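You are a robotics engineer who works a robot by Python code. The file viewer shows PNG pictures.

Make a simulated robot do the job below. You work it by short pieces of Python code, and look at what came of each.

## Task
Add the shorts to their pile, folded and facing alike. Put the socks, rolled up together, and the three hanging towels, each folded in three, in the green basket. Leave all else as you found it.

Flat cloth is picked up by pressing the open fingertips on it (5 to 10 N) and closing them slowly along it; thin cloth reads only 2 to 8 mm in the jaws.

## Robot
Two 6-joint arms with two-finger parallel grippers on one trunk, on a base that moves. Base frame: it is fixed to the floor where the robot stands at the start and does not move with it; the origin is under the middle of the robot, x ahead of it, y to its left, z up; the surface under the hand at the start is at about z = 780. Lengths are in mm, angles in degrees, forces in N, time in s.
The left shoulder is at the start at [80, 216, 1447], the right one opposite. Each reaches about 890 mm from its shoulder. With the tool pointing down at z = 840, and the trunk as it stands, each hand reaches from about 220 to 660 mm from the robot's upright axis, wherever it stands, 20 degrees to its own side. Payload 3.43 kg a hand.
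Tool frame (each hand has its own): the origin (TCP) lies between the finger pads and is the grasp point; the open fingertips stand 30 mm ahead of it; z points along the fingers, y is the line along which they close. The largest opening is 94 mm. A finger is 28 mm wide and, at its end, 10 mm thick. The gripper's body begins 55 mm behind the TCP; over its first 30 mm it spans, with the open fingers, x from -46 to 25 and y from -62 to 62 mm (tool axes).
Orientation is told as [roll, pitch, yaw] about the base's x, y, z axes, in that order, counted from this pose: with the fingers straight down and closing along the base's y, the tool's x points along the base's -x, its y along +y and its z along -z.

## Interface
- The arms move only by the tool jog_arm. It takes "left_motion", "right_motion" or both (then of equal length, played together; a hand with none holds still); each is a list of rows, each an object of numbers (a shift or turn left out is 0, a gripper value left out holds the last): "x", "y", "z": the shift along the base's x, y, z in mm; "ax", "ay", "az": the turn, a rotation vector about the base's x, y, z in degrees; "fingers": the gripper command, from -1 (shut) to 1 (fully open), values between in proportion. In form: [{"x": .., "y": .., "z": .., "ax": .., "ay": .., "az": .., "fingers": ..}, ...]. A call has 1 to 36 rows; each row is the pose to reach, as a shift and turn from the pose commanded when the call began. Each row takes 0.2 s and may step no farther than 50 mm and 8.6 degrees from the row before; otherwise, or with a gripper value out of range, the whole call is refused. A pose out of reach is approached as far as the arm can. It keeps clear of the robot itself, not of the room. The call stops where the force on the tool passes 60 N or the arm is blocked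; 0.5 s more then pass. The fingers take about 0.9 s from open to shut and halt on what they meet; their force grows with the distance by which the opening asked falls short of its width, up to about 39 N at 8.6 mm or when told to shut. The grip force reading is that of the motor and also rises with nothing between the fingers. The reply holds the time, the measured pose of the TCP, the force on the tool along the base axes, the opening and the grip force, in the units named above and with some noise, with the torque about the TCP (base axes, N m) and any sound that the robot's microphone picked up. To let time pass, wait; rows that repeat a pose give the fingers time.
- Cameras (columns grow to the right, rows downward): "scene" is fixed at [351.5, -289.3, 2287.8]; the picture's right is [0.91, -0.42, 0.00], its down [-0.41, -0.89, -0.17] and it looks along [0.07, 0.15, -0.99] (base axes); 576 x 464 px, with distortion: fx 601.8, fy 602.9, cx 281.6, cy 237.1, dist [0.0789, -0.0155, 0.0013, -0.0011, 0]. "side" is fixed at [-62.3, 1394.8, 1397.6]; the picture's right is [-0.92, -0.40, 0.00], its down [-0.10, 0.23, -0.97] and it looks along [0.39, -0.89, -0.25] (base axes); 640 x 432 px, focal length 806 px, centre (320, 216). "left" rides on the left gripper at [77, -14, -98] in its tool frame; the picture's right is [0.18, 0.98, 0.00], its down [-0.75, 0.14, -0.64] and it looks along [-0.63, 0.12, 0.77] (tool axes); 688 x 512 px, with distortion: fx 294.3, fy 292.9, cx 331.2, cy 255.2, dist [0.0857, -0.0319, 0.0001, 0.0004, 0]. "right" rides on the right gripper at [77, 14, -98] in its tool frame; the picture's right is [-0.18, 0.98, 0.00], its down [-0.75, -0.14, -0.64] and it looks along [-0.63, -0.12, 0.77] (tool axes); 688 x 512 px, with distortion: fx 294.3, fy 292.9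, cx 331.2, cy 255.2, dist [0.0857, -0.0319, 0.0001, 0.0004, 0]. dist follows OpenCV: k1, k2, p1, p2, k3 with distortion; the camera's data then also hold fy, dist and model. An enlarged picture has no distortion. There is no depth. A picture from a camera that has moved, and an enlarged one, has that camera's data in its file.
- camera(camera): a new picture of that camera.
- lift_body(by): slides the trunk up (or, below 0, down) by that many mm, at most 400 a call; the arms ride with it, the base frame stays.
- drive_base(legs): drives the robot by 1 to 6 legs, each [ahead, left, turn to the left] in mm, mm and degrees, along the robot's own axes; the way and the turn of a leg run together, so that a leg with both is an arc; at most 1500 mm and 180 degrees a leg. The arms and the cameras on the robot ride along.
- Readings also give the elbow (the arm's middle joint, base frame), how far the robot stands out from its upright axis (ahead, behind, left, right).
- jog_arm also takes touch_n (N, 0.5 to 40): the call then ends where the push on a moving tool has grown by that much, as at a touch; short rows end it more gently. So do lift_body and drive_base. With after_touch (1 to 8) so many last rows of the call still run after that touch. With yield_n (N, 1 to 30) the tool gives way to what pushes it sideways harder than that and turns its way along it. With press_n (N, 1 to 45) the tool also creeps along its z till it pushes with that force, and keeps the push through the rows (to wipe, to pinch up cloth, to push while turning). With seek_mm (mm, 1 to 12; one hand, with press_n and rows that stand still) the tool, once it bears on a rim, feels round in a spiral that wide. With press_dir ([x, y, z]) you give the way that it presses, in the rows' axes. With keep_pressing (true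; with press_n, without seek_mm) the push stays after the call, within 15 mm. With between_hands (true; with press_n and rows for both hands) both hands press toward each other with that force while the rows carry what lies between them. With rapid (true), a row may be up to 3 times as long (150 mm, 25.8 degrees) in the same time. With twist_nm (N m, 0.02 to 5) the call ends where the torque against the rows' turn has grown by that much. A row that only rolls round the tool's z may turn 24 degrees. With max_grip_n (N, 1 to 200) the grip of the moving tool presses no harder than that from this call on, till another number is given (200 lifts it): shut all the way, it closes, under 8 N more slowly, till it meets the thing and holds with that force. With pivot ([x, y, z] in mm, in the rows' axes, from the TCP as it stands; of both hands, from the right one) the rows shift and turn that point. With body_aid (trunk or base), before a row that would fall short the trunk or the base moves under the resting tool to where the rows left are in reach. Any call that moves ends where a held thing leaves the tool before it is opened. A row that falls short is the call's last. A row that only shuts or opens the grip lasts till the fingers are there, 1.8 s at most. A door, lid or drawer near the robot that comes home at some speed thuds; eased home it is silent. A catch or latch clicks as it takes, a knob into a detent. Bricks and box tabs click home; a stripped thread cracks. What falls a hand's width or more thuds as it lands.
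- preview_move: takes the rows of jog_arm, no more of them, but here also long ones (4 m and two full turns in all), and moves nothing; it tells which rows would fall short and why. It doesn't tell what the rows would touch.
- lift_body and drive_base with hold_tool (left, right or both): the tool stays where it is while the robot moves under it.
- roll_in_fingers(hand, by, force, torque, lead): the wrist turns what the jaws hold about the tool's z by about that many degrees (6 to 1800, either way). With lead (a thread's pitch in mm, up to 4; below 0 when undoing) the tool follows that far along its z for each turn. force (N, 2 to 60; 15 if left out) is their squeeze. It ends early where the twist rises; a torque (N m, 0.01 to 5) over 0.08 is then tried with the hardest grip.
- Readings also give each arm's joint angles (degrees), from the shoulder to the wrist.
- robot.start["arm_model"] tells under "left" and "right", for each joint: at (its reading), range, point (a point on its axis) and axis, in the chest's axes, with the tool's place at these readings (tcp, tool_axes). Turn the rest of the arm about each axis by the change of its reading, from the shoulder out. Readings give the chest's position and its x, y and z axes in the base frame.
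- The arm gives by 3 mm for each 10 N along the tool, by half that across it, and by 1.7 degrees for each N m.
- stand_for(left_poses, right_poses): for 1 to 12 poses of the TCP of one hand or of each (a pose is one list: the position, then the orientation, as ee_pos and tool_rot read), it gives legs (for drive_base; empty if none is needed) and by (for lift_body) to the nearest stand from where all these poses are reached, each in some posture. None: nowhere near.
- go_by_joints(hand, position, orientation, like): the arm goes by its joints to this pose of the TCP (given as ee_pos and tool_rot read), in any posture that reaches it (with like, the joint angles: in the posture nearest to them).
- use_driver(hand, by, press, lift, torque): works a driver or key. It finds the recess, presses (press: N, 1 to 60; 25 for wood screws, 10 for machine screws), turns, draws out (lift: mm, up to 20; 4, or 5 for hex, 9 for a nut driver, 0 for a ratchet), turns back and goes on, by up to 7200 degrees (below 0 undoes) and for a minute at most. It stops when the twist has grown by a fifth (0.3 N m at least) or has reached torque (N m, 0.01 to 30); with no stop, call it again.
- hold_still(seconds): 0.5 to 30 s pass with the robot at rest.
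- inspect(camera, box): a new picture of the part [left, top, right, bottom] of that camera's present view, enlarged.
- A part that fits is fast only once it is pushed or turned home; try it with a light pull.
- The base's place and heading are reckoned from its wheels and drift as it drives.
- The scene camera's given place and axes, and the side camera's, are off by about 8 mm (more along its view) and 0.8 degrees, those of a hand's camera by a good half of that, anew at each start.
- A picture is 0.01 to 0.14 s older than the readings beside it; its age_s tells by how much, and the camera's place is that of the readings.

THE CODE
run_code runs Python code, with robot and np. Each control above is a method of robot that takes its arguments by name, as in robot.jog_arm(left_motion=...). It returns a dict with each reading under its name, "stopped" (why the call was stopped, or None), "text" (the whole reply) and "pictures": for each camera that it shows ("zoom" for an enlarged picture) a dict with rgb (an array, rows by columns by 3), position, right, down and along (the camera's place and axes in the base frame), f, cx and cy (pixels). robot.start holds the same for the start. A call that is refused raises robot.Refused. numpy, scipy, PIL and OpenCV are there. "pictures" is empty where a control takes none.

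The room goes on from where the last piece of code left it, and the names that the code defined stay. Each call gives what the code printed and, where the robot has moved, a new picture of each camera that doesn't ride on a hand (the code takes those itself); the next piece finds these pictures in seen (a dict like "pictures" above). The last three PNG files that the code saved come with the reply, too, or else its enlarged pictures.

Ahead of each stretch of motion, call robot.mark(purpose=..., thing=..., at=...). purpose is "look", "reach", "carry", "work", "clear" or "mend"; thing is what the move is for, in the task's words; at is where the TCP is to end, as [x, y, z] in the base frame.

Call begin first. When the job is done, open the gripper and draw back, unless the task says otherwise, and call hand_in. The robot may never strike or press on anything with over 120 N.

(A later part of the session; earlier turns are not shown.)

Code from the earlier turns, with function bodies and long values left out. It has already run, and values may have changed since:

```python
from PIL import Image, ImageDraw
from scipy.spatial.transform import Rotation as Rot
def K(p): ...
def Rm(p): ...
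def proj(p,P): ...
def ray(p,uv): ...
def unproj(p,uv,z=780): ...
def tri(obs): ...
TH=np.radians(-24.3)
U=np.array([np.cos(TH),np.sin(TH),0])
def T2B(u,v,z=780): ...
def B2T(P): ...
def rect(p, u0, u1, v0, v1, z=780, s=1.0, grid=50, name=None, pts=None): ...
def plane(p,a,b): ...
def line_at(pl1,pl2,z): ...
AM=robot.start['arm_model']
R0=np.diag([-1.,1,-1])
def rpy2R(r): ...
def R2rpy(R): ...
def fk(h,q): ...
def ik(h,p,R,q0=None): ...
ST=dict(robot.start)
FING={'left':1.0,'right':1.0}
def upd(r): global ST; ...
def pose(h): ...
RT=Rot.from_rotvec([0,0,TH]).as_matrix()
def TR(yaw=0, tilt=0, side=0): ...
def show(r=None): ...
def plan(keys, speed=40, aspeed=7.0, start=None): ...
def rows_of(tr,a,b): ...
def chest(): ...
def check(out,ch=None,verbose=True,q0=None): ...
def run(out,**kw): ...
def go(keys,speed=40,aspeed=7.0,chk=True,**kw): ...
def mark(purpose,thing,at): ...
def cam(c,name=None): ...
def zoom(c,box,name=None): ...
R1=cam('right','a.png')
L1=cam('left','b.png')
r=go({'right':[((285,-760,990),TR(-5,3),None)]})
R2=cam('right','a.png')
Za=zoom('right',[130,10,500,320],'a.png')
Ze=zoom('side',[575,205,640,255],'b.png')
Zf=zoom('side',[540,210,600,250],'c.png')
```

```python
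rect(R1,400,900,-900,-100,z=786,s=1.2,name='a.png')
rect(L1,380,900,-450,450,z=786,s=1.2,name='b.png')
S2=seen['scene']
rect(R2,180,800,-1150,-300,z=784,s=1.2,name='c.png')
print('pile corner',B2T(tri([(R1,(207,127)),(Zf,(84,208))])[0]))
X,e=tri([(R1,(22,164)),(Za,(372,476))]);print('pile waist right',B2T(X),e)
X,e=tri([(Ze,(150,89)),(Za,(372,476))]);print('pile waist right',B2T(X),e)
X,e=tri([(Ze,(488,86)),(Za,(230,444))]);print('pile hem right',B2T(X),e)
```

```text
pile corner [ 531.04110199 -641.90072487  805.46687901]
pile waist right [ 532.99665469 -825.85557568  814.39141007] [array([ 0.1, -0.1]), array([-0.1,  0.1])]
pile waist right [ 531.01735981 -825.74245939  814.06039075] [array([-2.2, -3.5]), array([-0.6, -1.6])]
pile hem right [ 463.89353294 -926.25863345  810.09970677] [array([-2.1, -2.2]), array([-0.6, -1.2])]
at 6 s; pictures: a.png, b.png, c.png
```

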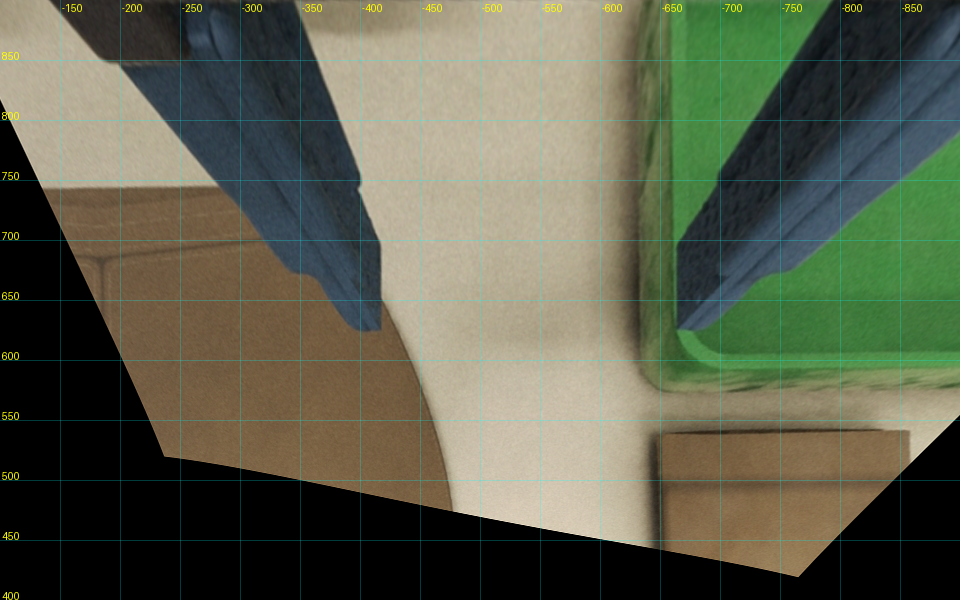

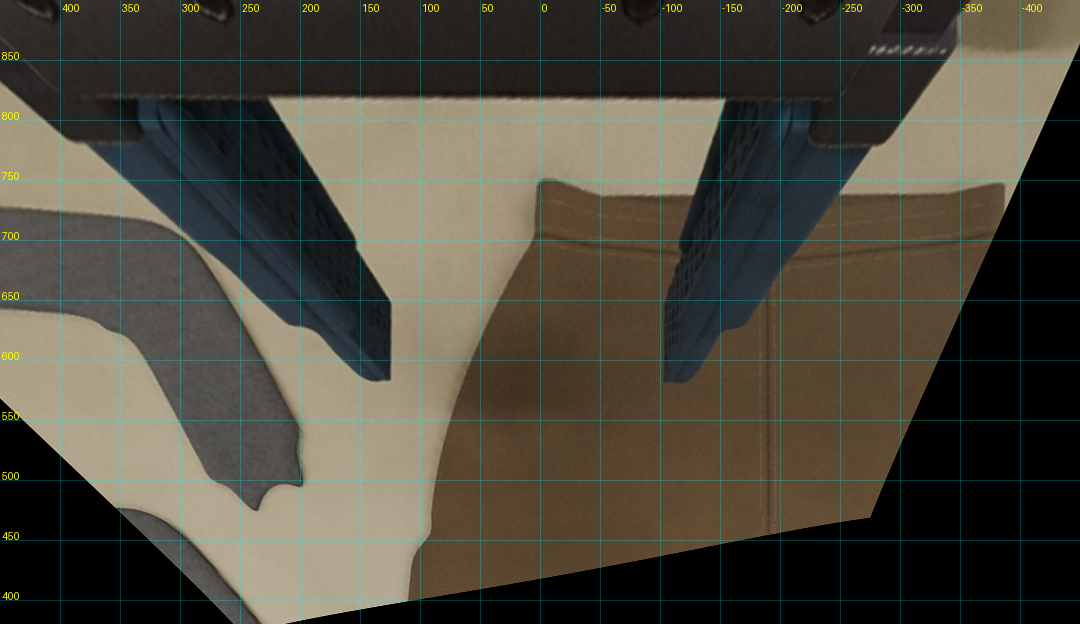

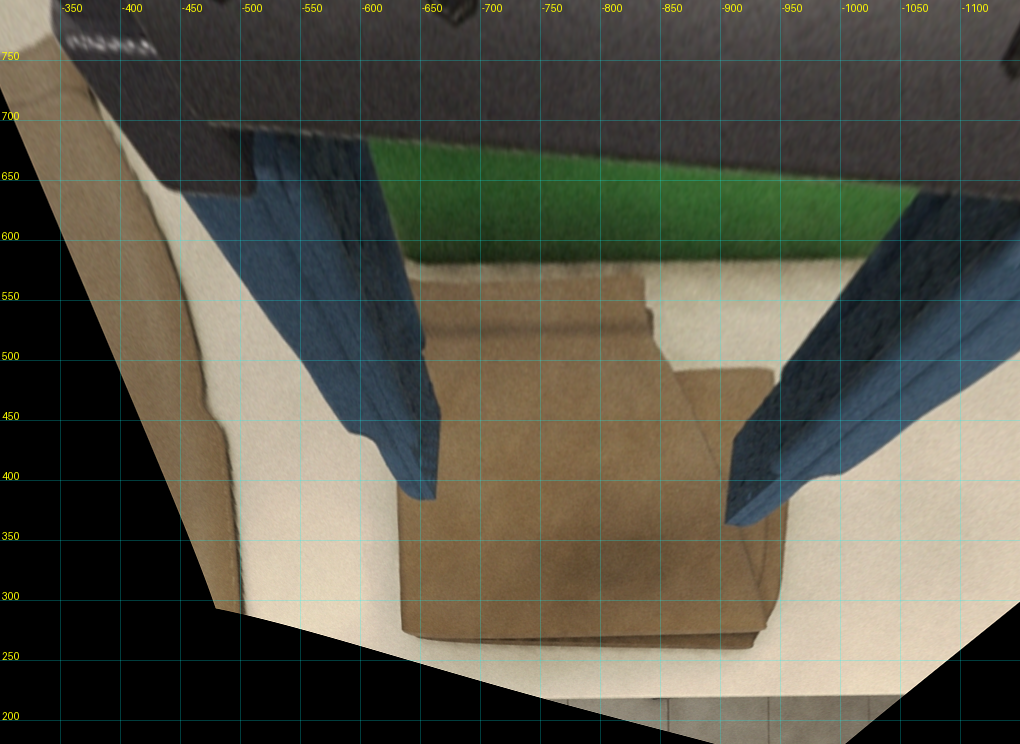

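```python
def fixS(p):
    q=dict(p);a=T2B(500,100,785)-np.array(p['position']);b=a+16*U
    w=np.cross(a,b)/np.linalg.norm(a)/np.linalg.norm(b);R=Rot.from_rotvec(w).as_matrix()
    for k in('right','down','along'): q[k]=R@np.array(p[k])
    return q
# fast analytic IK (chest frame), elbow-down
def aik(h,p,R):
    s=1 if h=='left' else -1
    sh=np.array([79.7,215.7*s,0]);w=p-205*R[:,2];d=w-sh;r=np.hypot(d[0],d[1]);yaw=np.arctan2(d[1],d[0])
    L1,L2=364.3,319.7;D=np.hypot(r,d[2])
    if D>L1+L2-4: return None
    a=np.arctan2(d[2],r)-np.arccos((L1*L1+D*D-L2*L2)/(2*L1*D))
    e=sh+L1*np.array([np.cos(a)*np.cos(yaw),np.cos(a)*np.sin(yaw),np.sin(a)])
    f=(w-e)/L2
    return dict(sh=sh,e=e,w=w,p=p,yaw=np.degrees(yaw),D=D,wp=np.degrees(np.arccos(np.clip(f@R[:,2],-1,1))))
for h in('left','right'):
    pts=fk(h,AM[h]['at'])[2];print(np.linalg.norm(pts[3]-pts[1]),np.linalg.norm(pts[5]-pts[3]),aik(h,np.array(AM[h]['tcp']),R0))
def segd(a,b,c,d):
    A=np.linspace(a,b,10);B=np.linspace(c,d,10);return np.linalg.norm(A[:,None]-B[None],axis=2).min()
def clear(l,r):
    L=[(l['sh'],l['e'],62),(l['e'],l['w'],50),(l['w'],l['p'],55)];Rr=[(r['sh'],r['e'],62),(r['e'],r['w'],50),(r['w'],r['p'],55)]
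    return min(segd(a,b,c,d)-r1-r2 for a,b,r1 in L for c,d,r2 in Rr)
def toC(pT,R,base):
    ub,vb,ph,cz=base;Rz=Rot.from_rotvec([0,0,np.radians(ph)]).as_matrix()
    return Rz.T@(np.array(pT)-[ub,vb,cz]),Rz.T@RT.T@R
def score(pl,pr,base):
    l=aik('left',*toC(*pl,base));r=aik('right',*toC(*pr,base))
    if l is None or r is None: return -999
    return min(clear(l,r),(684-l['D'])*2,(684-r['D'])*2,(113-l['wp'])*8,(113-r['wp'])*8,(55+l['yaw'])*4,(55-r['yaw'])*4,l['e'][2]+base[3]-860,r['e'][2]+base[3]-860)
def foldpose(th,far,tf,side):
    r=135 if far else 255;u=718 if far else 285
    k=1-0.08*np.sin(np.radians(th))
    tip=np.array([u,-190+(r*k+(20 if th<1 else 0))*np.cos(np.radians(th)),785+r*k*np.sin(np.radians(th))])
    R=TR(0,tf,side);return tip-30*(RT.T@R)[:,2],R
import itertools,time
res=[]
t0=time.time()
for far in('left','right'):
  for ph in ((-45,-30,-15,0) if far=='left' else (0,15,30,45)):
    for cz in(1300,1350,1400):
      for ub in (10,):
        best=[]
        for ths in ([(0,0),(45,0),(60,0)],[(120,20),(150,30),(176,30)]):
            ps=[(foldpose(th,True,10,sd),foldpose(th,False,0,sd)) for th,sd in ths]
            sc=[(min(score(*(p if far=='left' else p[::-1]),(ub,vb,ph,cz)) for p in ps),vb) for vb in range(-800,400,40)]
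            best.append(max(sc))
        res.append((min(best[0][0],best[1][0]),far,ph,cz,ub,[(round(a),b) for a,b in best]))
for x in sorted(res,reverse=True)[:14]: print(x)
print(time.time()-t0)
```

```text
364.268156719744 319.66867222172397 {'sh': array([ 79.7, 215.7,   0. ]), 'e': array([ 195.92915575,  207.22727235, -345.15719062]), 'w': array([ 498.1,  185.2, -243.1]), 'p': array([ 498.1,  185.2, -448.1]), 'yaw': np.float64(-4.169301390193326), 'D': np.float64(484.85711297247155), 'wp': np.float64(108.61624384488103)}
364.27232944597915 319.69477631015496 {'sh': array([  79.7, -215.7,    0. ]), 'e': array([ 244.70743274, -256.39356236, -322.22829038]), 'w': array([ 545.2, -330.5, -242.1]), 'p': array([ 545.2, -330.5, -447.1]), 'yaw': np.float64(-13.853644222243705), 'D': np.float64(537.1049245724713), 'wp': np.float64(104.51514338458716)}
(np.float64(-65.50306696472353), 'right', 45, 1400, 10, [(-66, -120), (-58, -600)])
(np.float64(-79.80830050810403), 'left', -45, 1400, 10, [(-80, 80), (-20, -280)])
(np.float64(-88.50090323893824), 'left', -15, 1400, 10, [(-79, -120), (-89, -640)])
(np.float64(-89.45795750705122), 'left', -30, 1400, 10, [(-89, 0), (-29, -360)])
(np.float64(-103.53352510559705), 'right', 30, 1400, 10, [(-64, -40), (-104, -520)])
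(np.float64(-106.91862180620103), 'right', 45, 1350, 10, [(-107, -40), (-92, -640)])
(np.float64(-109.49243181361169), 'left', -15, 1350, 10, [(-109, -200), (-36, -440)])
(np.float64(-124.18497910492056), 'left', -30, 1350, 10, [(-124, -120), (-34, -360)])
(np.float64(-128.19262754189253), 'left', -45, 1350, 10, [(-128, -40), (-46, -320)])
(np.float64(-137.16323181895405), 'right', 45, 1300, 10, [(-125, 40), (-137, -680)])
(np.float64(-139.59456039855945), 'left', -30, 1300, 10, [(-140, -200), (-66, -440)])
(np.float64(-141.68380593062398), 'left', -15, 1300, 10, [(-142, -240), (-69, -480)])
(np.float64(-145.82481894099647), 'left', 0, 1300, 10, [(-146, -280), (-77, -520)])
(np.float64(-158.19734645260723), 'right', 30, 1350, 10, [(-93, 40), (-158, -560)])
0.5249466896057129
at 6 s; pictures: none, as the robot has not moved
```

```python
def parts(pl,pr,base):
    l=aik('left',*toC(*pl,base));r=aik('right',*toC(*pr,base))
    if l is None or r is None: return [-999]
    return [clear(l,r),(684-l['D'])*3,(684-r['D'])*3,(109-l['wp'])*8,(109-r['wp'])*8,(55+l['yaw'])*4,(55-r['yaw'])*4,l['e'][2]+base[3]-860,r['e'][2]+base[3]-860]
def score(pl,pr,base): return min(parts(pl,pr,base))
def fp(s,far,tf,side):
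    # s: 1 start .. -1 end
    r=135 if far else 255;u=715 if far else 290;h=(85 if far else 140)*np.sqrt(max(0,1-s*s))
    tip=np.array([u,-190+(r+(20 if s==1 else 0))*s,785+h])
    R=TR(0,tf,side);return tip-30*(RT.T@R)[:,2],R
res=[];t0=time.time()
for far in('left','right'):
  for ph in ((-45,-30,-15,0) if far=='left' else (0,15,30,45)):
    for cz in(1300,1350,1400):
      for ub in (0,30):
        best=[]
        for ths in ([(1,0,(0,10),(0,)),(.6,0,(10,25),(0,20,35))],[(-.5,15,(10,25),(0,20,35)),(-1,25,(10,20),(0,15))]):
            sc=[]
            for vb in range(-700,300,40):
                m=[]
                for s,sd,tfs,tns in ths:
                    m.append(max(score(*((fp(s,True,tf,sd),fp(s,False,tn,sd))[::1 if far=='left' else -1]),(ub,vb,ph,cz)) for tf in tfs for tn in tns))
                    if m[-1]<-900: break
                sc.append((min(m),vb))
            best.append([(round(a),b) for a,b in sorted(sc,reverse=True)[:3]])
        res.append((min(best[0][0][0],best[1][0][0]),far,ph,cz,ub,best))
for x in sorted(res,reverse=True)[:14]: print(x)
print(time.time()-t0)
```

```text
(20, 'left', -45, 1300, 0, [[(20, 260), (-3, 220), (-26, 180)], [(63, -140), (31, -180), (21, -100)]])
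(18, 'left', -45, 1350, 30, [[(18, 260), (-7, 220), (-31, 180)], [(66, -140), (30, -180), (-2, -220)]])
(18, 'left', -45, 1300, 30, [[(18, 260), (-7, 220), (-31, 180)], [(66, -140), (62, -100), (30, -180)]])
(16, 'left', -30, 1300, 30, [[(16, 220), (5, 180), (-19, 140)], [(56, -180), (30, -220), (-6, -260)]])
(13, 'left', -30, 1300, 0, [[(13, 180), (-10, 140), (-31, 100)], [(38, -220), (5, -260), (-24, -300)]])
(9, 'right', 45, 1300, 0, [[(56, -300), (49, -260), (22, -340)], [(9, -700), (-14, -660), (-36, -620)]])
(6, 'right', 45, 1350, 30, [[(82, -300), (55, -260), (19, -220)], [(6, -700), (-19, -660), (-42, -620)]])
(6, 'right', 45, 1300, 30, [[(52, -340), (45, -300), (40, -260)], [(6, -700), (-19, -660), (-42, -620)]])
(5, 'left', -30, 1350, 30, [[(5, 180), (-19, 140), (-41, 100)], [(30, -220), (-6, -300), (-6, -260)]])
(-3, 'left', -45, 1350, 0, [[(-3, 220), (-26, 180), (-47, 140)], [(31, -180), (16, -140), (2, -220)]])
(-7, 'right', 30, 1350, 30, [[(55, -220), (16, -180), (-18, -140)], [(-7, -620), (-30, -580), (-51, -540)]])
(-7, 'right', 30, 1300, 0, [[(31, -220), (26, -180), (-6, -140)], [(-7, -620), (-21, -580), (-40, -540)]])
(-7, 'left', -15, 1300, 30, [[(-7, 100), (-27, 60), (-44, 20)], [(20, -260), (-14, -300), (-35, -420)]])
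(-7, 'left', -45, 1400, 30, [[(-7, 220), (-31, 180), (-53, 140)], [(30, -180), (8, -220), (-17, -260)]])
2.7925493717193604
at 6 s; pictures: none, as the robot has not moved
```

```python
res=[];t0=time.time()
def bestof(s,far,base,tfs,tns,sfs,sns):
    b=(-1e4,)
    for tf in tfs:
      for tn in tns:
        for sf in sfs:
          for sn in sns:
            x=score(*((fp(s,True,tf,sf),fp(s,False,tn,sn))[::1 if far=='left' else -1]),base)
            if x>b[0]: b=(round(x),tf,tn,sf,sn)
    return b
for far,phs in(('left',(-45,-35)),('right',(25,35,45))):
  for ph in phs:
    for cz in(1300,1340):
        ub=10
        A=sorted([(bestof(1,far,(ub,vb,ph,cz),(0,10),(0,),(0,),(0,)),vb) for vb in range(-500,340,40)],reverse=True)[:3]
        print(far,ph,cz,'start',A)
        for sn in(0,15,30):
            B=sorted([(bestof(-1,far,(ub,vb,ph,cz),(10,20),(0,15),(25,),(sn,)),vb) for vb in range(-800,0,40)],reverse=True)[:3]
            print('     end',B)
```

```text
left -45 1300 start [((19, 10, 0, 0, 0), 260), ((-4, 0, 0, 0, 0), 220), ((-27, 0, 0, 0, 0), 180)]
     end [((77, 20, 15, 25, 0), -120), ((76, 10, 15, 25, 0), -160), ((66, 20, 15, 25, 0), -200)]
     end [((77, 20, 15, 25, 15), -120), ((77, 20, 15, 25, 15), -160), ((76, 20, 15, 25, 15), -200)]
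     end [((80, 10, 15, 25, 30), -160), ((77, 20, 15, 25, 30), -200), ((76, 20, 15, 25, 30), -240)]
left -45 1340 start [((-4, 10, 0, 0, 0), 220), ((-27, 0, 0, 0, 0), 180), ((-49, 10, 0, 0, 0), 140)]
     end [((85, 20, 0, 25, 0), -160), ((66, 20, 15, 25, 0), -200), ((38, 10, 0, 25, 0), -240)]
     end [((108, 20, 15, 25, 15), -200), ((85, 20, 15, 25, 15), -160), ((80, 20, 15, 25, 15), -240)]
     end [((117, 20, 15, 25, 30), -200), ((116, 20, 15, 25, 30), -240), ((91, 20, 15, 25, 30), -280)]
left -35 1300 start [((22, 10, 0, 0, 0), 220), ((-3, 10, 0, 0, 0), 180), ((-25, 0, 0, 0, 0), 140)]
     end [((77, 20, 15, 25, 0), -200), ((66, 10, 15, 25, 0), -240), ((48, 20, 15, 25, 0), -160)]
     end [((77, 20, 15, 25, 15), -240), ((77, 20, 15, 25, 15), -280), ((76, 20, 15, 25, 15), -200)]
     end [((77, 20, 15, 25, 30), -320), ((77, 10, 15, 25, 30), -280), ((76, 20, 15, 25, 30), -200)]
left -35 1340 start [((-3, 10, 0, 0, 0), 180), ((-25, 0, 0, 0, 0), 140), ((-46, 0, 0, 0, 0), 100)]
     end [((68, 20, 0, 25, 0), -240), ((54, 20, 15, 25, 0), -200), ((41, 20, 0, 25, 0), -280)]
     end [((115, 20, 15, 25, 15), -240), ((82, 20, 15, 25, 15), -280), ((55, 20, 0, 25, 15), -320)]
     end [((117, 20, 15, 25, 30), -280), ((115, 20, 15, 25, 30), -240), ((95, 20, 15, 25, 30), -320)]
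right 25 1300 start [((30, 10, 0, 0, 0), -180), ((30, 10, 0, 0, 0), -220), ((30, 0, 0, 0, 0), -20)]
     end [((51, 20, 15, 25, 0), -600), ((30, 10, 0, 25, 0), -560), ((20, 20, 0, 25, 0), -640)]
     end [((20, 20, 15, 25, 15), -640), ((3, 10, 15, 25, 15), -600), ((-13, 10, 0, 25, 15), -560)]
     end [((-8, 20, 15, 25, 30), -640), ((-33, 10, 15, 25, 30), -600), ((-53, 20, 0, 25, 30), -560)]
right 25 1340 start [((89, 10, 0, 0, 0), -140), ((86, 10, 0, 0, 0), -100), ((57, 10, 0, 0, 0), -60)]
     end [((36, 20, 0, 25, 0), -560), ((24, 20, 15, 25, 0), -600), ((11, 10, 0, 25, 0), -520)]
     end [((23, 20, 0, 25, 15), -600), ((-1, 10, 0, 25, 15), -560), ((-23, 20, 0, 25, 15), -520)]
     end [((-11, 20, 0, 25, 30), -600), ((-31, 10, 0, 25, 30), -560), ((-49, 10, 0, 25, 30), -520)]
right 35 1300 start [((35, 10, 0, 0, 0), -260), ((33, 0, 0, 0, 0), -220), ((32, 0, 0, 0, 0), -100)]
     end [((57, 20, 15, 25, 0), -640), ((56, 20, 15, 25, 0), -680), ((32, 20, 0, 25, 0), -600)]
     end [((41, 20, 15, 25, 15), -680), ((18, 20, 0, 25, 15), -640), ((-3, 10, 0, 25, 15), -600)]
     end [((11, 20, 0, 25, 30), -680), ((-13, 20, 0, 25, 30), -640), ((-35, 20, 0, 25, 30), -600)]
right 35 1340 start [((89, 10, 0, 0, 0), -180), ((84, 10, 0, 0, 0), -220), ((82, 0, 0, 0, 0), -140)]
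     end [((61, 20, 0, 25, 0), -640), ((35, 10, 0, 25, 0), -600), ((10, 10, 0, 25, 0), -560)]
     end [((22, 20, 0, 25, 15), -640), ((-3, 10, 0, 25, 15), -600), ((-26, 20, 0, 25, 15), -560)]
     end [((-13, 20, 0, 25, 30), -640), ((-35, 20, 0, 25, 30), -600), ((-54, 10, 0, 25, 30), -560)]
right 45 1300 start [((52, 10, 0, 0, 0), -300), ((46, 0, 0, 0, 0), -260), ((43, 10, 0, 0, 0), -340)]
     end [((76, 20, 15, 25, 0), -720), ((59, 10, 15, 25, 0), -680), ((32, 10, 0, 25, 0), -640)]
     end [((44, 20, 15, 25, 15), -720), ((19, 10, 0, 25, 15), -680), ((-5, 20, 0, 25, 15), -640)]
     end [((9, 10, 0, 25, 30), -720), ((-15, 20, 0, 25, 30), -680), ((-37, 10, 0, 25, 30), -640)]
right 45 1340 start [((102, 10, 0, 0, 0), -260), ((97, 10, 0, 0, 0), -220), ((74, 0, 0, 0, 0), -180)]
     end [((59, 20, 15, 25, 0), -680), ((32, 10, 0, 25, 0), -640), ((25, 20, 0, 25, 0), -720)]
     end [((25, 20, 0, 25, 15), -720), ((19, 10, 0, 25, 15), -680), ((-5, 20, 0, 25, 15), -640)]
     end [((9, 20, 0, 25, 30), -720), ((-15, 20, 0, 25, 30), -680), ((-37, 10, 0, 25, 30), -640)]
at 6 s; pictures: none, as the robot has not moved
```

```python
Za=zoom('scene',[0,280,230,464],'a.png')
Zb=zoom('side',[480,150,640,432],'b.png')
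def prev_emul(pl,pr,base):
    c,A=chest();rows={}
    for h,(pT,R) in(('left',pl),('right',pr)):
        pc,Rc=toC(pT,R,base);p=c+A@pc;Rb=A@Rc;p0,Rn=pose(h);d=p-p0;w=Rot.from_matrix(Rb@Rn.T).as_rotvec(degrees=True)
        rows[h+'_motion']=[dict(x=d[0],y=d[1],z=d[2],ax=w[0],ay=w[1],az=w[2])]
    return robot.preview_move(**rows)['text']
print(prev_emul(fp(1,False,0,0),fp(1,True,5,0),(10,-220,35,1340)))
print(prev_emul(fp(-1,False,0,15),fp(-1,True,20,25),(10,-640,35,1340)))
print(prev_emul(fp(-1,False,0,30),fp(-1,True,20,25),(10,-640,35,1340)))
```

```text
every row is in reach
every row is in reach
left hand would fall short: row 1 (row 1: the arm would meet the robot's body; short by 7.0 mm and 1.0 degrees; no clear posture reaches the last pose from here; it does with the base -71.0 mm ahead and 71.0 to the left; it does with the tool turned by [-8.0, 13.0, 0.0] degrees about the base axes; with body_aid the robot looks for a place from which the rows are in reach)
at 6 s; pictures: scene, side, a.png, b.png
```

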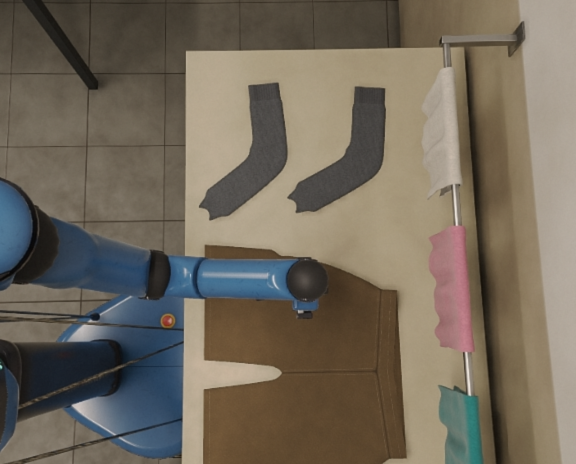

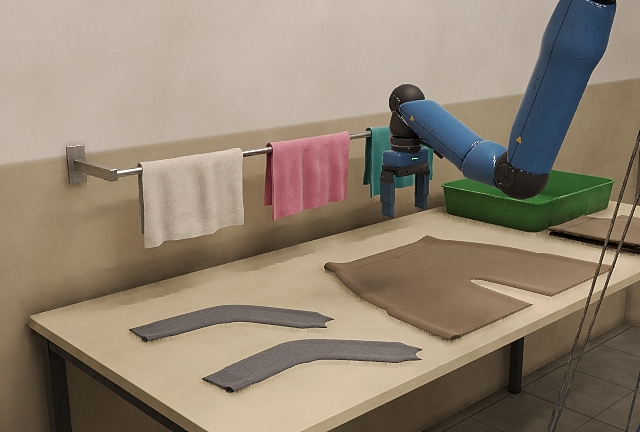

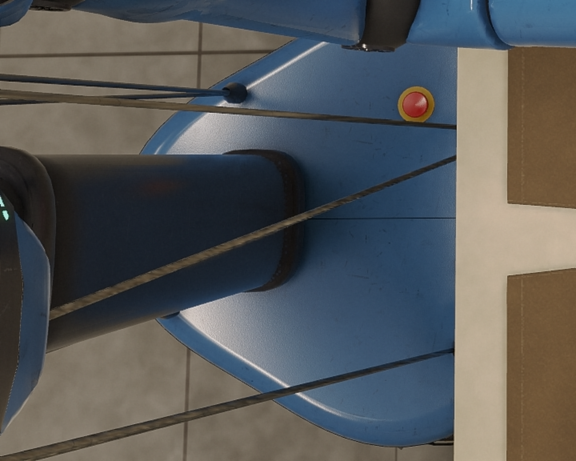

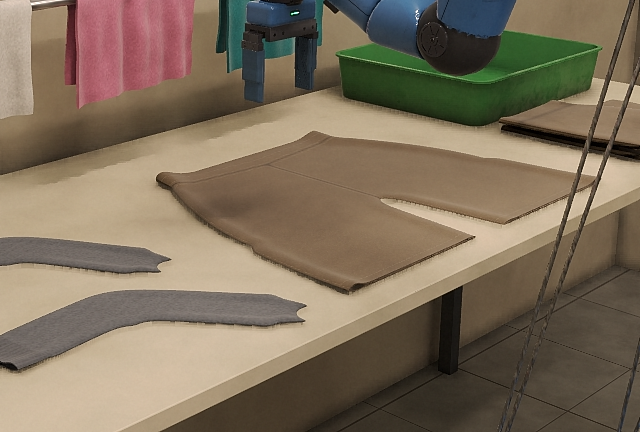

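```python
def W(mm): return mm/47.-1
mark('reach','shorts',(715,-40,870))
r=upd(robot.drive_base(legs=[[2,-28,35.4]]));show(r)
r=upd(robot.lift_body(by=-107));show(r)
out=plan({'left':[((290,80,875),TR(0,0),W(60))],'right':[((710,-40,880),TR(0,6),W(60))]})
check(out)
```

```text
t=7.8 stopped=None
 left T[310.7 218.6 998.9] rpyT[ 0.   0.  35.1] F_T[-0.7  1.   1.5] w=93.9 gf=0.0 q=[  -4   13    0  102    0 -115    4]
 right T[ 571.2 -518.1  988.6] rpyT[ 0.5 -3.  30.5] F_T[ 3.  -0.5 -0.2] w=93.9 gf=0.0 q=[  61   10    0  104    3 -113  -55]
 base T[  12.3 -219. ] head 35.1 chest z 1447
t=9.6 stopped=None
 left T[310.9 219.3 892.8] rpyT[ 0.   0.  35.1] F_T[-0.3 -1.3 -0.8] w=93.9 gf=0.0 q=[  -4   13    0  102    0 -115    4]
 right T[ 571.1 -518.2  882.1] rpyT[ 0.5 -3.  30.5] F_T[ 2.4  0.1 -0.4] w=93.9 gf=0.1 q=[  61   10    0  104    3 -113  -55]
 base T[  12.5 -219.1] head 35.1 chest z 1340
left rows 13 ik err max 2.4 at 5 qmin [ -22.    1.    0.  102.   -0. -115.  -13.] qmax [  -4.   13.    0.  114.   -0. -115.    4.] elbow zmin 979
right rows 13 ik err max 0.0 at 8 qmin [   3.    9.    0.   57.   -3. -113.  -55.] qmax [ 61.  40.   0. 106.   3. -91.  32.] elbow zmin 988
arm-arm min 314 at 13
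at 10 s; pictures: scene, side
```

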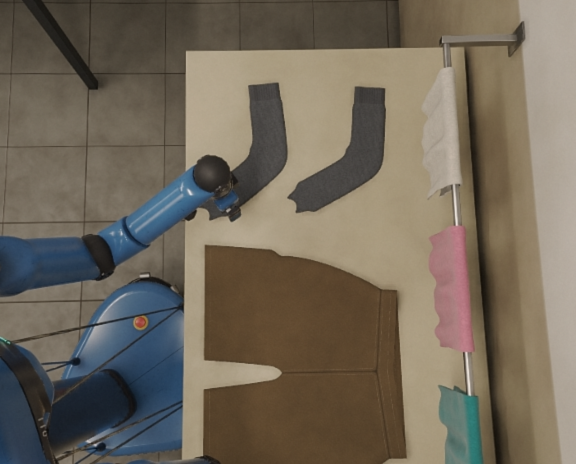

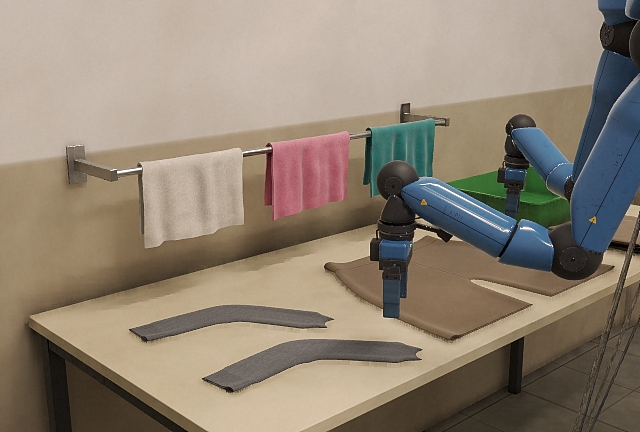

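```python
S3=fixS(seen['scene']);D3=seen['side']
r=go({'left':[((290,80,858),TR(0,0),W(60))],'right':[((712,-40,868),TR(0,5),W(60))]});show(r)
def tips(h,z=None):
    p,R=pose(h);w=ST[h+'_width']/2
    return np.array([p+R@np.array([x,s*y,30]) for s in(1,-1) for x,y in((14,w),(-14,w),(-14,w+10),(14,w+10))])
def handview(h,name,half=130,z=786,s=3,du=0,dv=0):
    p=cam(h);t=B2T(pose(h)[0])
    rect(p,t[0]-half*.7+du,t[0]+half+du,t[1]-half+dv,t[1]+half+dv,z=z,s=s,grid=20,name=name,pts=B2T(tips(h))[:,:2]);return p
La=handview('left','a.png');Ra=handview('right','b.png')
Image.fromarray(np.hstack([La['rgb'],Ra['rgb']])).save('c.png')
```

```text
t=12.8 stopped=None
 left T[289.4  79.2 857.2] rpyT[0.2 0.1 0.2] F_T[-1.3  0.2 -1.7] w=60.0 gf=0.0 q=[ -22    0    0  112    0 -112  -12]
 right T[711.9 -39.7 867.9] rpyT[ 0.1 -5.   0.1] F_T[ 2.4 -0.9 -1.7] w=60.0 gf=0.1 q=[  3  41   0  52  -3 -89  32]
 base T[  12.3 -219. ] head 35.1 chest z 1340
at 13 s; pictures: scene, side, a.png, b.png, c.png
```

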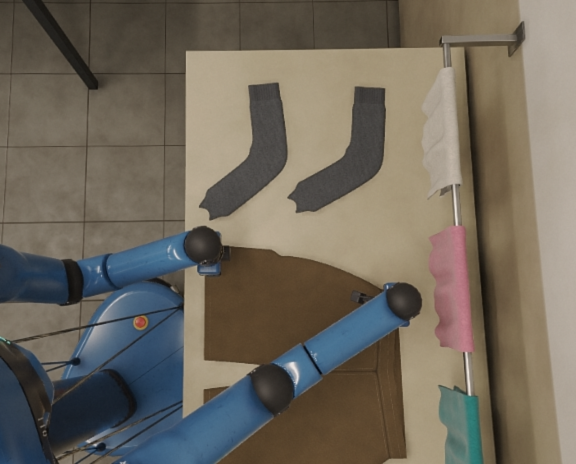

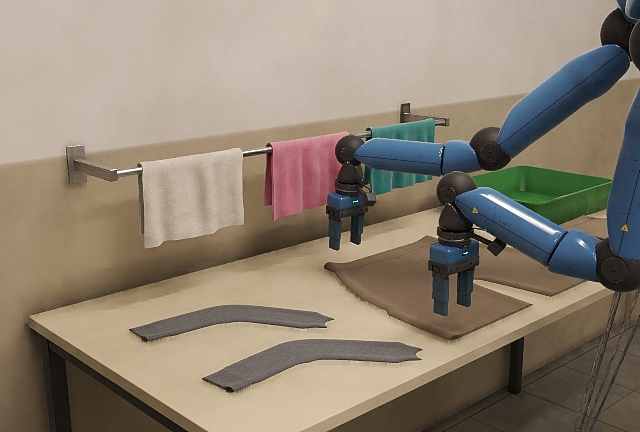

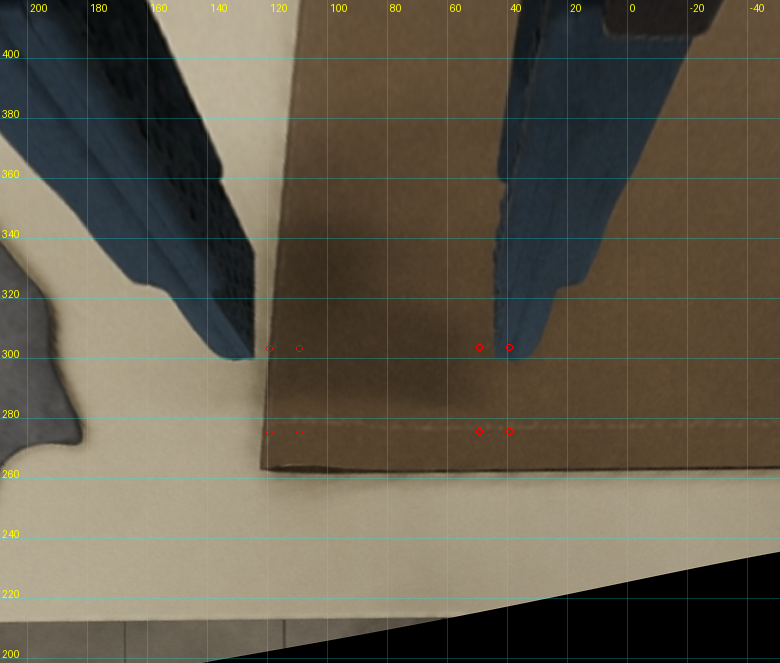

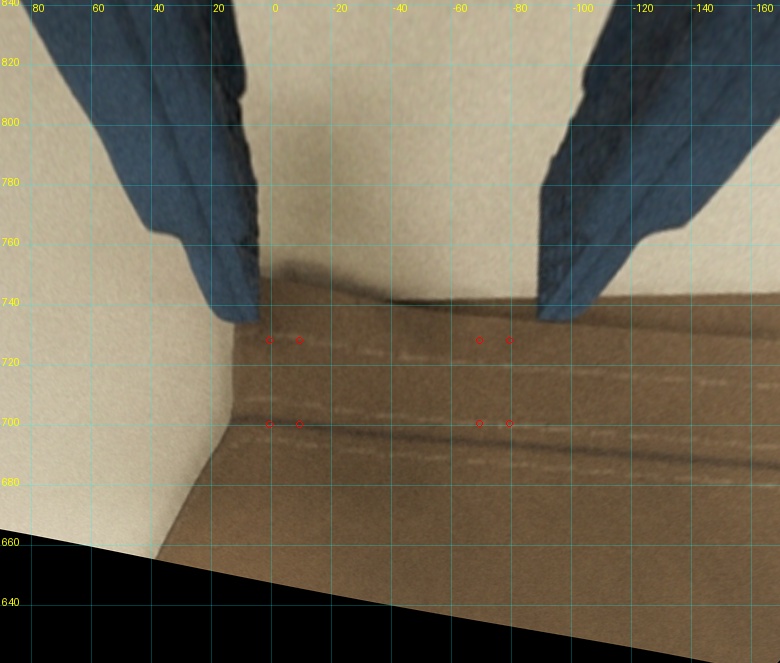

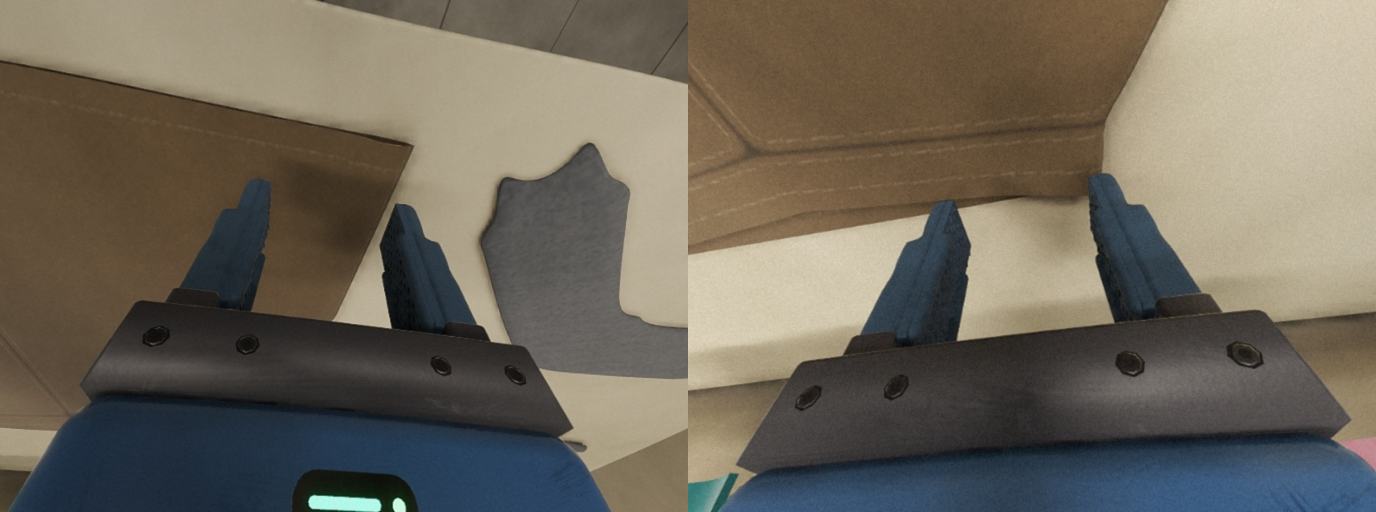

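```python
r=go({'left':[((290,78,818),TR(0,0),W(60))],'right':[((714,-34,819),TR(0,2),W(60))]},speed=20);show(r)
def pinch(hands,w0,n=8,wait=5,steps=10,shift=None):
    rows={}
    for h in hands:
        rr=[dict(fingers=W(w0))]*wait
        for i in range(1,steps+1):
            d=np.zeros(3) if shift is None else T2B(shift[h][0],shift[h][1],0)*i/steps
            rr=rr+[dict(x=float(d[0]),y=float(d[1]),fingers=W(w0*(1-i/steps)))]
        rows[h+'_motion']=rr+[rr[-1]]*2;FING[h]=-1.
    r=upd(robot.jog_arm(**rows,press_n=n));show(r);return r
mark('work','shorts',(714,-34,812))
r=pinch(['left','right'],60);print(r['text'][:400])
La=cam('left');Ra=cam('right')
Image.fromarray(np.hstack([La['rgb'],Ra['rgb']])).save('c.png')
zoom('side',[300,200,520,360],'a.png')
```

```text
t=14.0 stopped=None
 left T[290.3  78.1 817.6] rpyT[-0.4  0.1 -0.2] F_T[-0.6  0.3  0.1] w=60.0 gf=0.0 q=[ -22   -1    0  106    0 -105  -13]
 right T[714.3 -34.2 818.4] rpyT[ 0.  -2.1  0.1] F_T[ 1.9 -0.3  0.1] w=60.0 gf=0.1 q=[  3  48   0  29  -1 -76  32]
 base T[  12.5 -219.1] head 35.1 chest z 1340
t=25.0 stopped=None
 left T[290.6  77.2 812.5] rpyT[-0.5 -0.7 -0.1] F_T[ 1.3 -2.4  9.7] w=6.8 gf=6.0 q=[ -22   -1    0  105    1 -103  -13]
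 right T[714.8 -33.7 813.8] rpyT[-0.2 -2.3  0.1] F_T[-0.1 -0.4  7.6] w=8.7 gf=36.7 q=[  3  51   0  22  -1 -72  32]
 base T[  12.5 -219.1] head 35.1 chest z 1340
time_s: 25.0
left_ee_pos: [296.6, -49.2, 812.5]
left_tool_rot: [-0.5, -0.7, -24.4]
left_contact_force: [0.2, -2.7, 9.7]
left_mean force: [-0.08, -1.69, 7.61]
left_ft_torque: [-0.13, -0.01, 0.09]
left_width: 6.8
left_finger_force: 6.0
left_joint angles: [-22.4, -1.1, 0.0, 104.8, 0.7, -103.3, -12.6]
left_elbow: [-14.0, 18.0, 976.9]
right_ee_pos: [637.6, -324.9, 813.8]
right_tool_rot: [-0.2, -2.3, -2
at 25 s; pictures: scene, side, c.png, a.png
```

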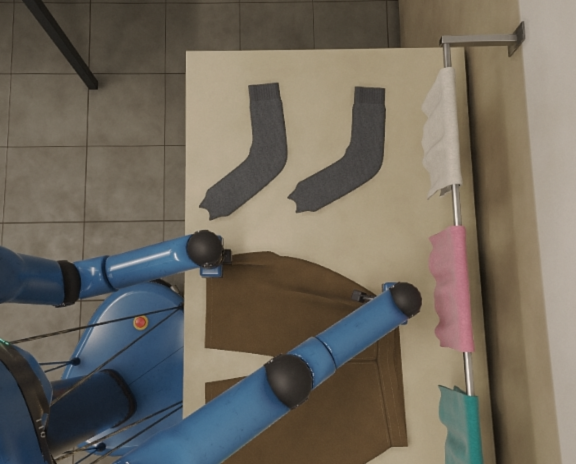

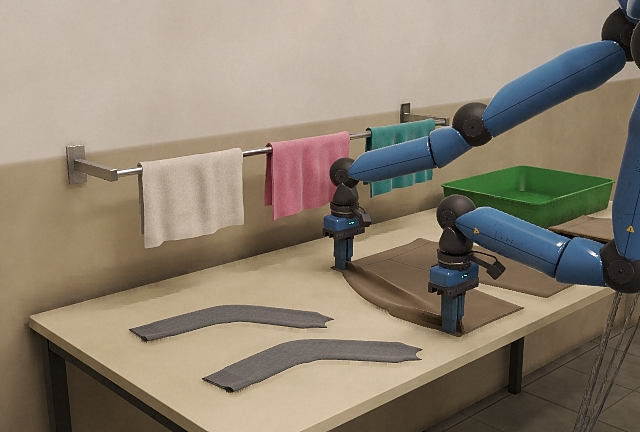

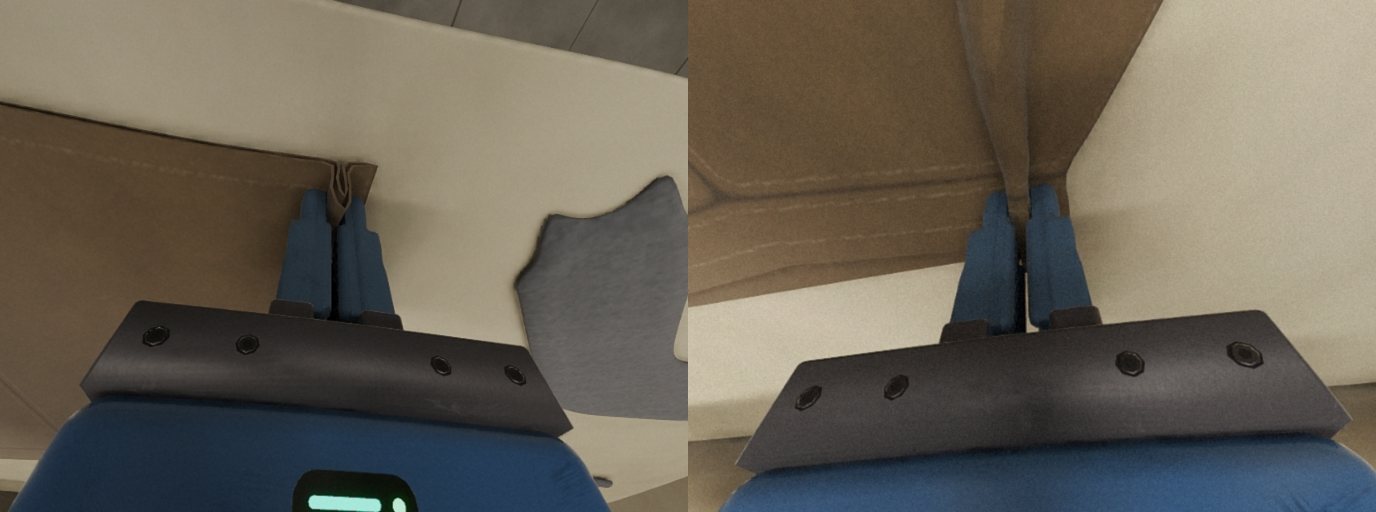

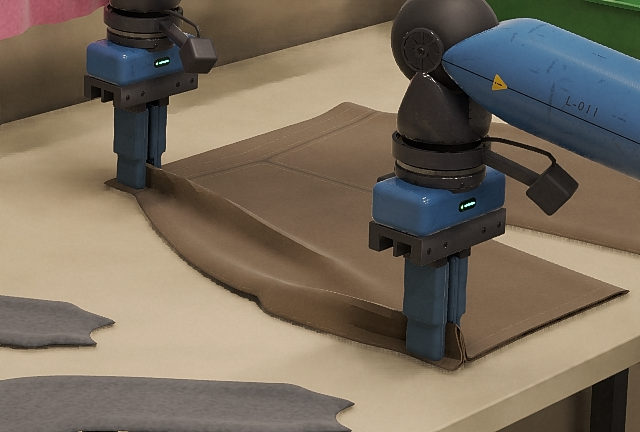

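```python
def tipkey(u,v,z,R): 
    p=np.array([u,v,z])-30*(RT.T@R)[:,2];return tuple(p)
Rl=TR(0,18,5);Rr=TR(0,15,10)
keys={'left':[((290,72,835),TR(0,3,0),-1,2),(tipkey(291,30,893,Rl),Rl,-1)],
      'right':[((713,-38,830),TR(0,5,0),-1,2),(tipkey(713,-84,860,Rr),Rr,-1)]}
out=plan(keys,speed=22,aspeed=4);check(out)
mark('work','shorts',keys['right'][-1][0])
r=run(out);show(r)
La=cam('left');Ra=cam('right')
Image.fromarray(np.hstack([La['rgb'],Ra['rgb']])).save('c.png')
zoom('side',[300,180,540,360],'a.png')
```

```text
left rows 7 ik err max 0.0 at 3 qmin [ -34.   -9.    0.  105.   -5. -105.  -13.] qmax [ -22.   -1.    0.  131.    1. -103.   -3.] elbow zmin 976
right rows 7 ik err max 0.0 at 1 qmin [  3.  26.   0.  22.  -3. -88.  27.] qmax [  9.  52.   0.  80.   2. -72.  32.] elbow zmin 1032
arm-arm min 308 at 7
t=26.9 stopped=None
 left T[281.3  28.5 917.6] rpyT[  5.3 -17.4  -0.9] F_T[-0.4 -0.8  0.9] w=6.8 gf=4.6 q=[ -34   -9    0  131   -5 -104   -4]
 right T[704.4 -89.8 884. ] rpyT[ 10.3 -14.3  -1.5] F_T[ 0.3 -0.3 -0.5] w=8.4 gf=35.0 q=[  9  26   0  80   3 -88  27]
 base T[  12.4 -219.1] head 35.1 chest z 1340
at 27 s; pictures: scene, side, c.png, a.png
```

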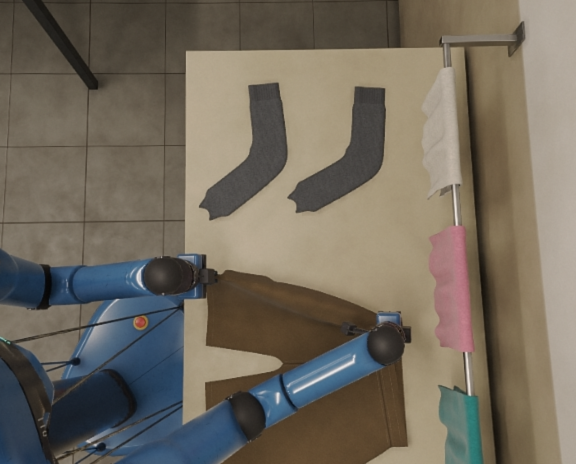

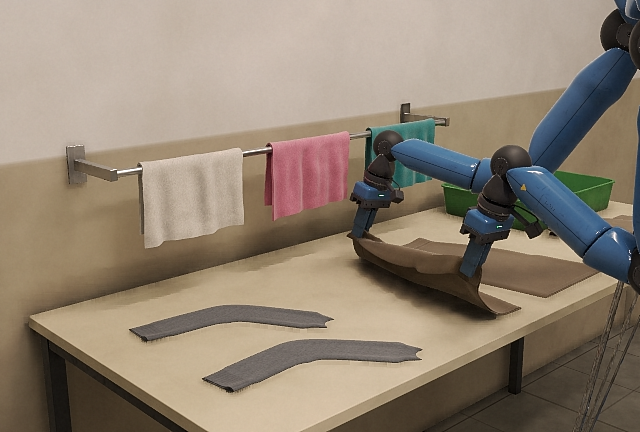

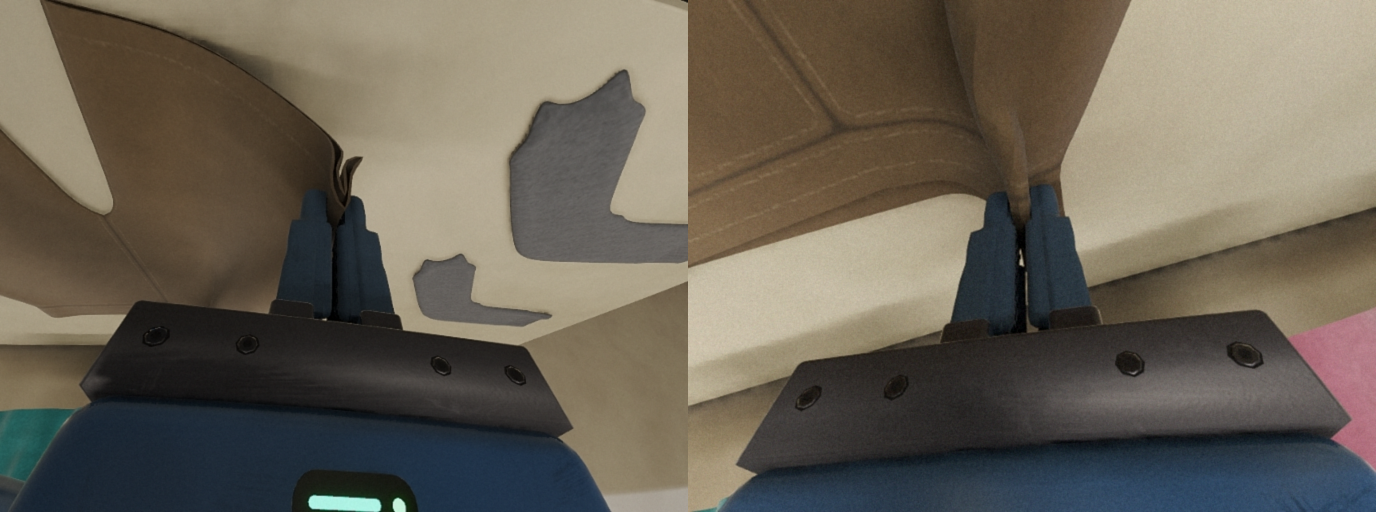

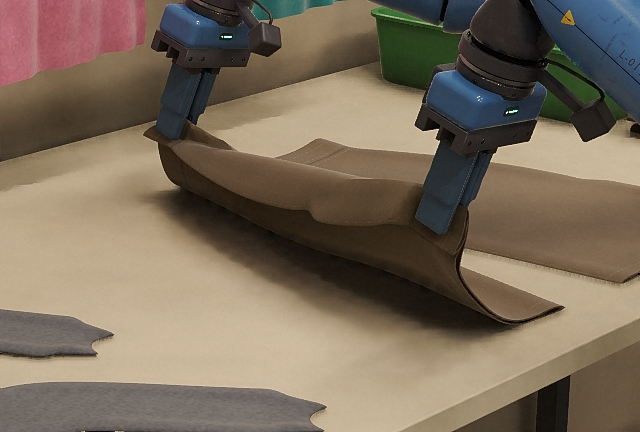

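```python
def base():
    b=ST['robot x, y, heading'];t=B2T([b[0],b[1],0]);return t[0],t[1],b[2]-np.degrees(TH)
def leg(du,dv):
    a=np.radians(base()[2]);return [float(du*np.cos(a)+dv*np.sin(a)),float(-du*np.sin(a)+dv*np.cos(a)),0]
mark('work','shorts',(704,-245,884))
r=upd(robot.drive_base(legs=[leg(0,-155)]));show(r)
La=cam('left');Ra=cam('right')
Image.fromarray(np.hstack([La['rgb'],Ra['rgb']])).save('c.png')
zoom('side',[340,170,600,350],'a.png')
```

```text
t=29.6 stopped=None
 left T[ 282.3 -123.4  917.1] rpyT[  5.3 -17.4  -1. ] F_T[-0.3 -0.9  1.2] w=6.8 gf=5.0 q=[ -34   -9    0  131   -5 -104   -4]
 right T[ 705.4 -241.7  883.7] rpyT[ 10.3 -14.4  -1.6] F_T[ 1.3 -0.7 -0.7] w=8.4 gf=35.0 q=[  9  26   0  80   2 -88  27]
 base T[   7.8 -369.5] head 35.0 chest z 1340
at 30 s; pictures: scene, side, c.png, a.png
```

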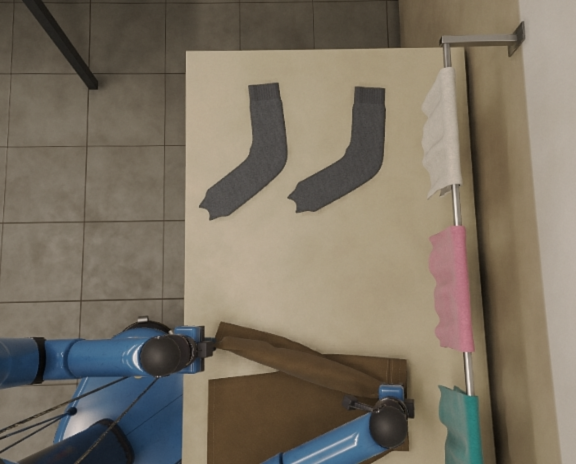

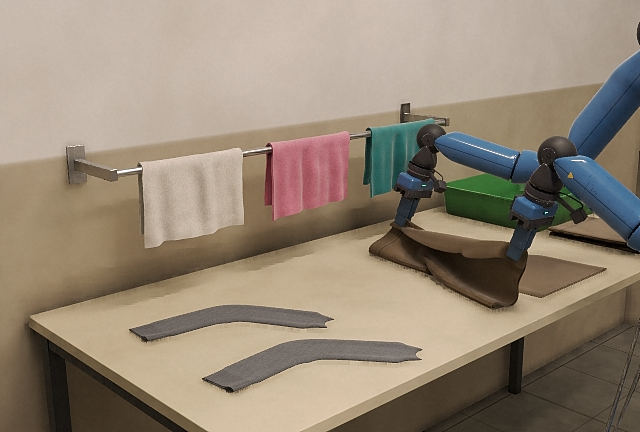

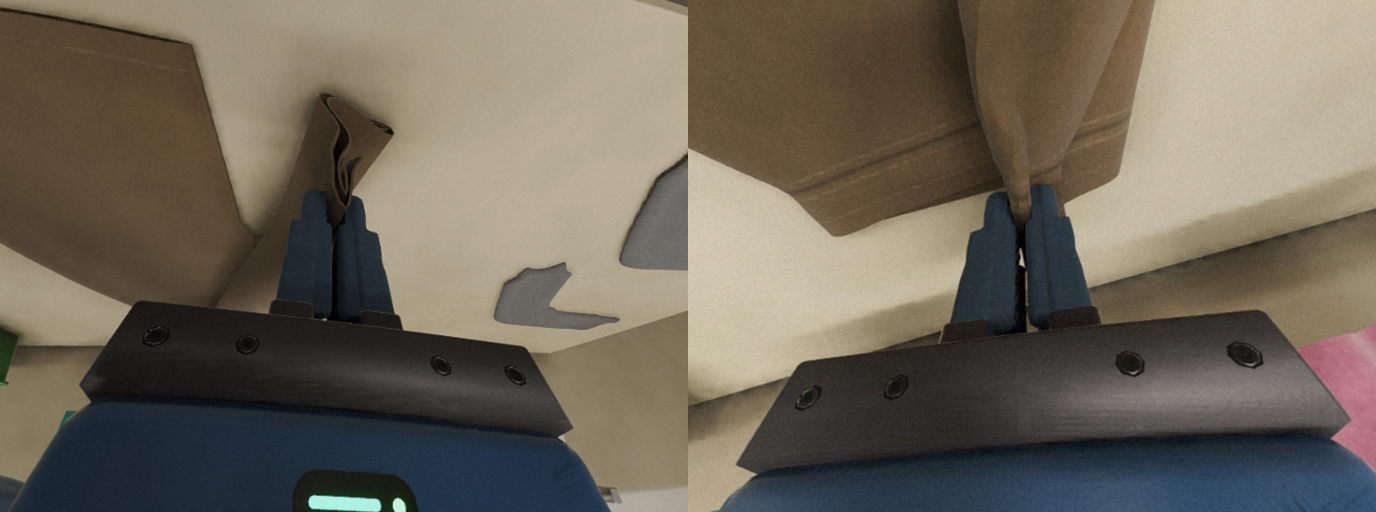

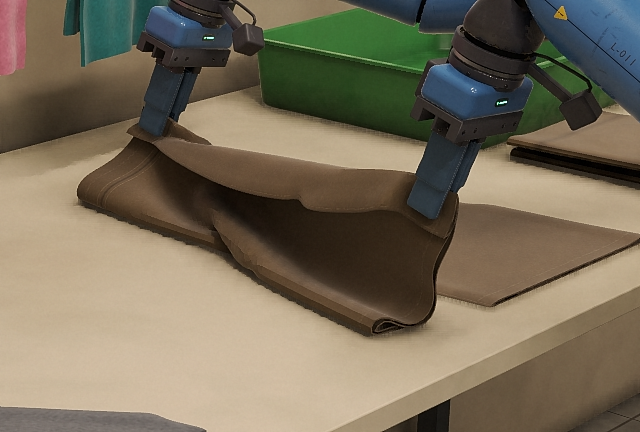

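```python
mark('work','shorts',(282,-353,917))
r=upd(robot.drive_base(legs=[leg(4,-232)],hold_tool='right'));show(r)
La=cam('left');Ra=cam('right')
Image.fromarray(np.hstack([La['rgb'],Ra['rgb']])).save('c.png')
zoom('side',[360,170,640,350],'a.png')
rect(La,200,700,-650,-100,z=785,s=1.6,name='b.png',pts=B2T(tips('left'))[:,:2])
```

```text
t=34.6 stopped=None
 left T[ 284.9 -313.9  916.8] rpyT[  5.3 -17.3  -1. ] F_T[-1.   0.8  1.5] w=6.8 gf=5.0 q=[ -34   -9    0  131   -5 -104   -3]
 right T[ 704.9 -238.   883.5] rpyT[ 10.2 -14.4  -1.6] F_T[ 2.1 -1.5 -0.8] w=8.4 gf=34.5 q=[ -8  50   0  36  -3 -69  44]
 base T[  15.9 -561.7] head 35.1 chest z 1340
at 35 s; pictures: scene, side, c.png, a.png, b.png
```

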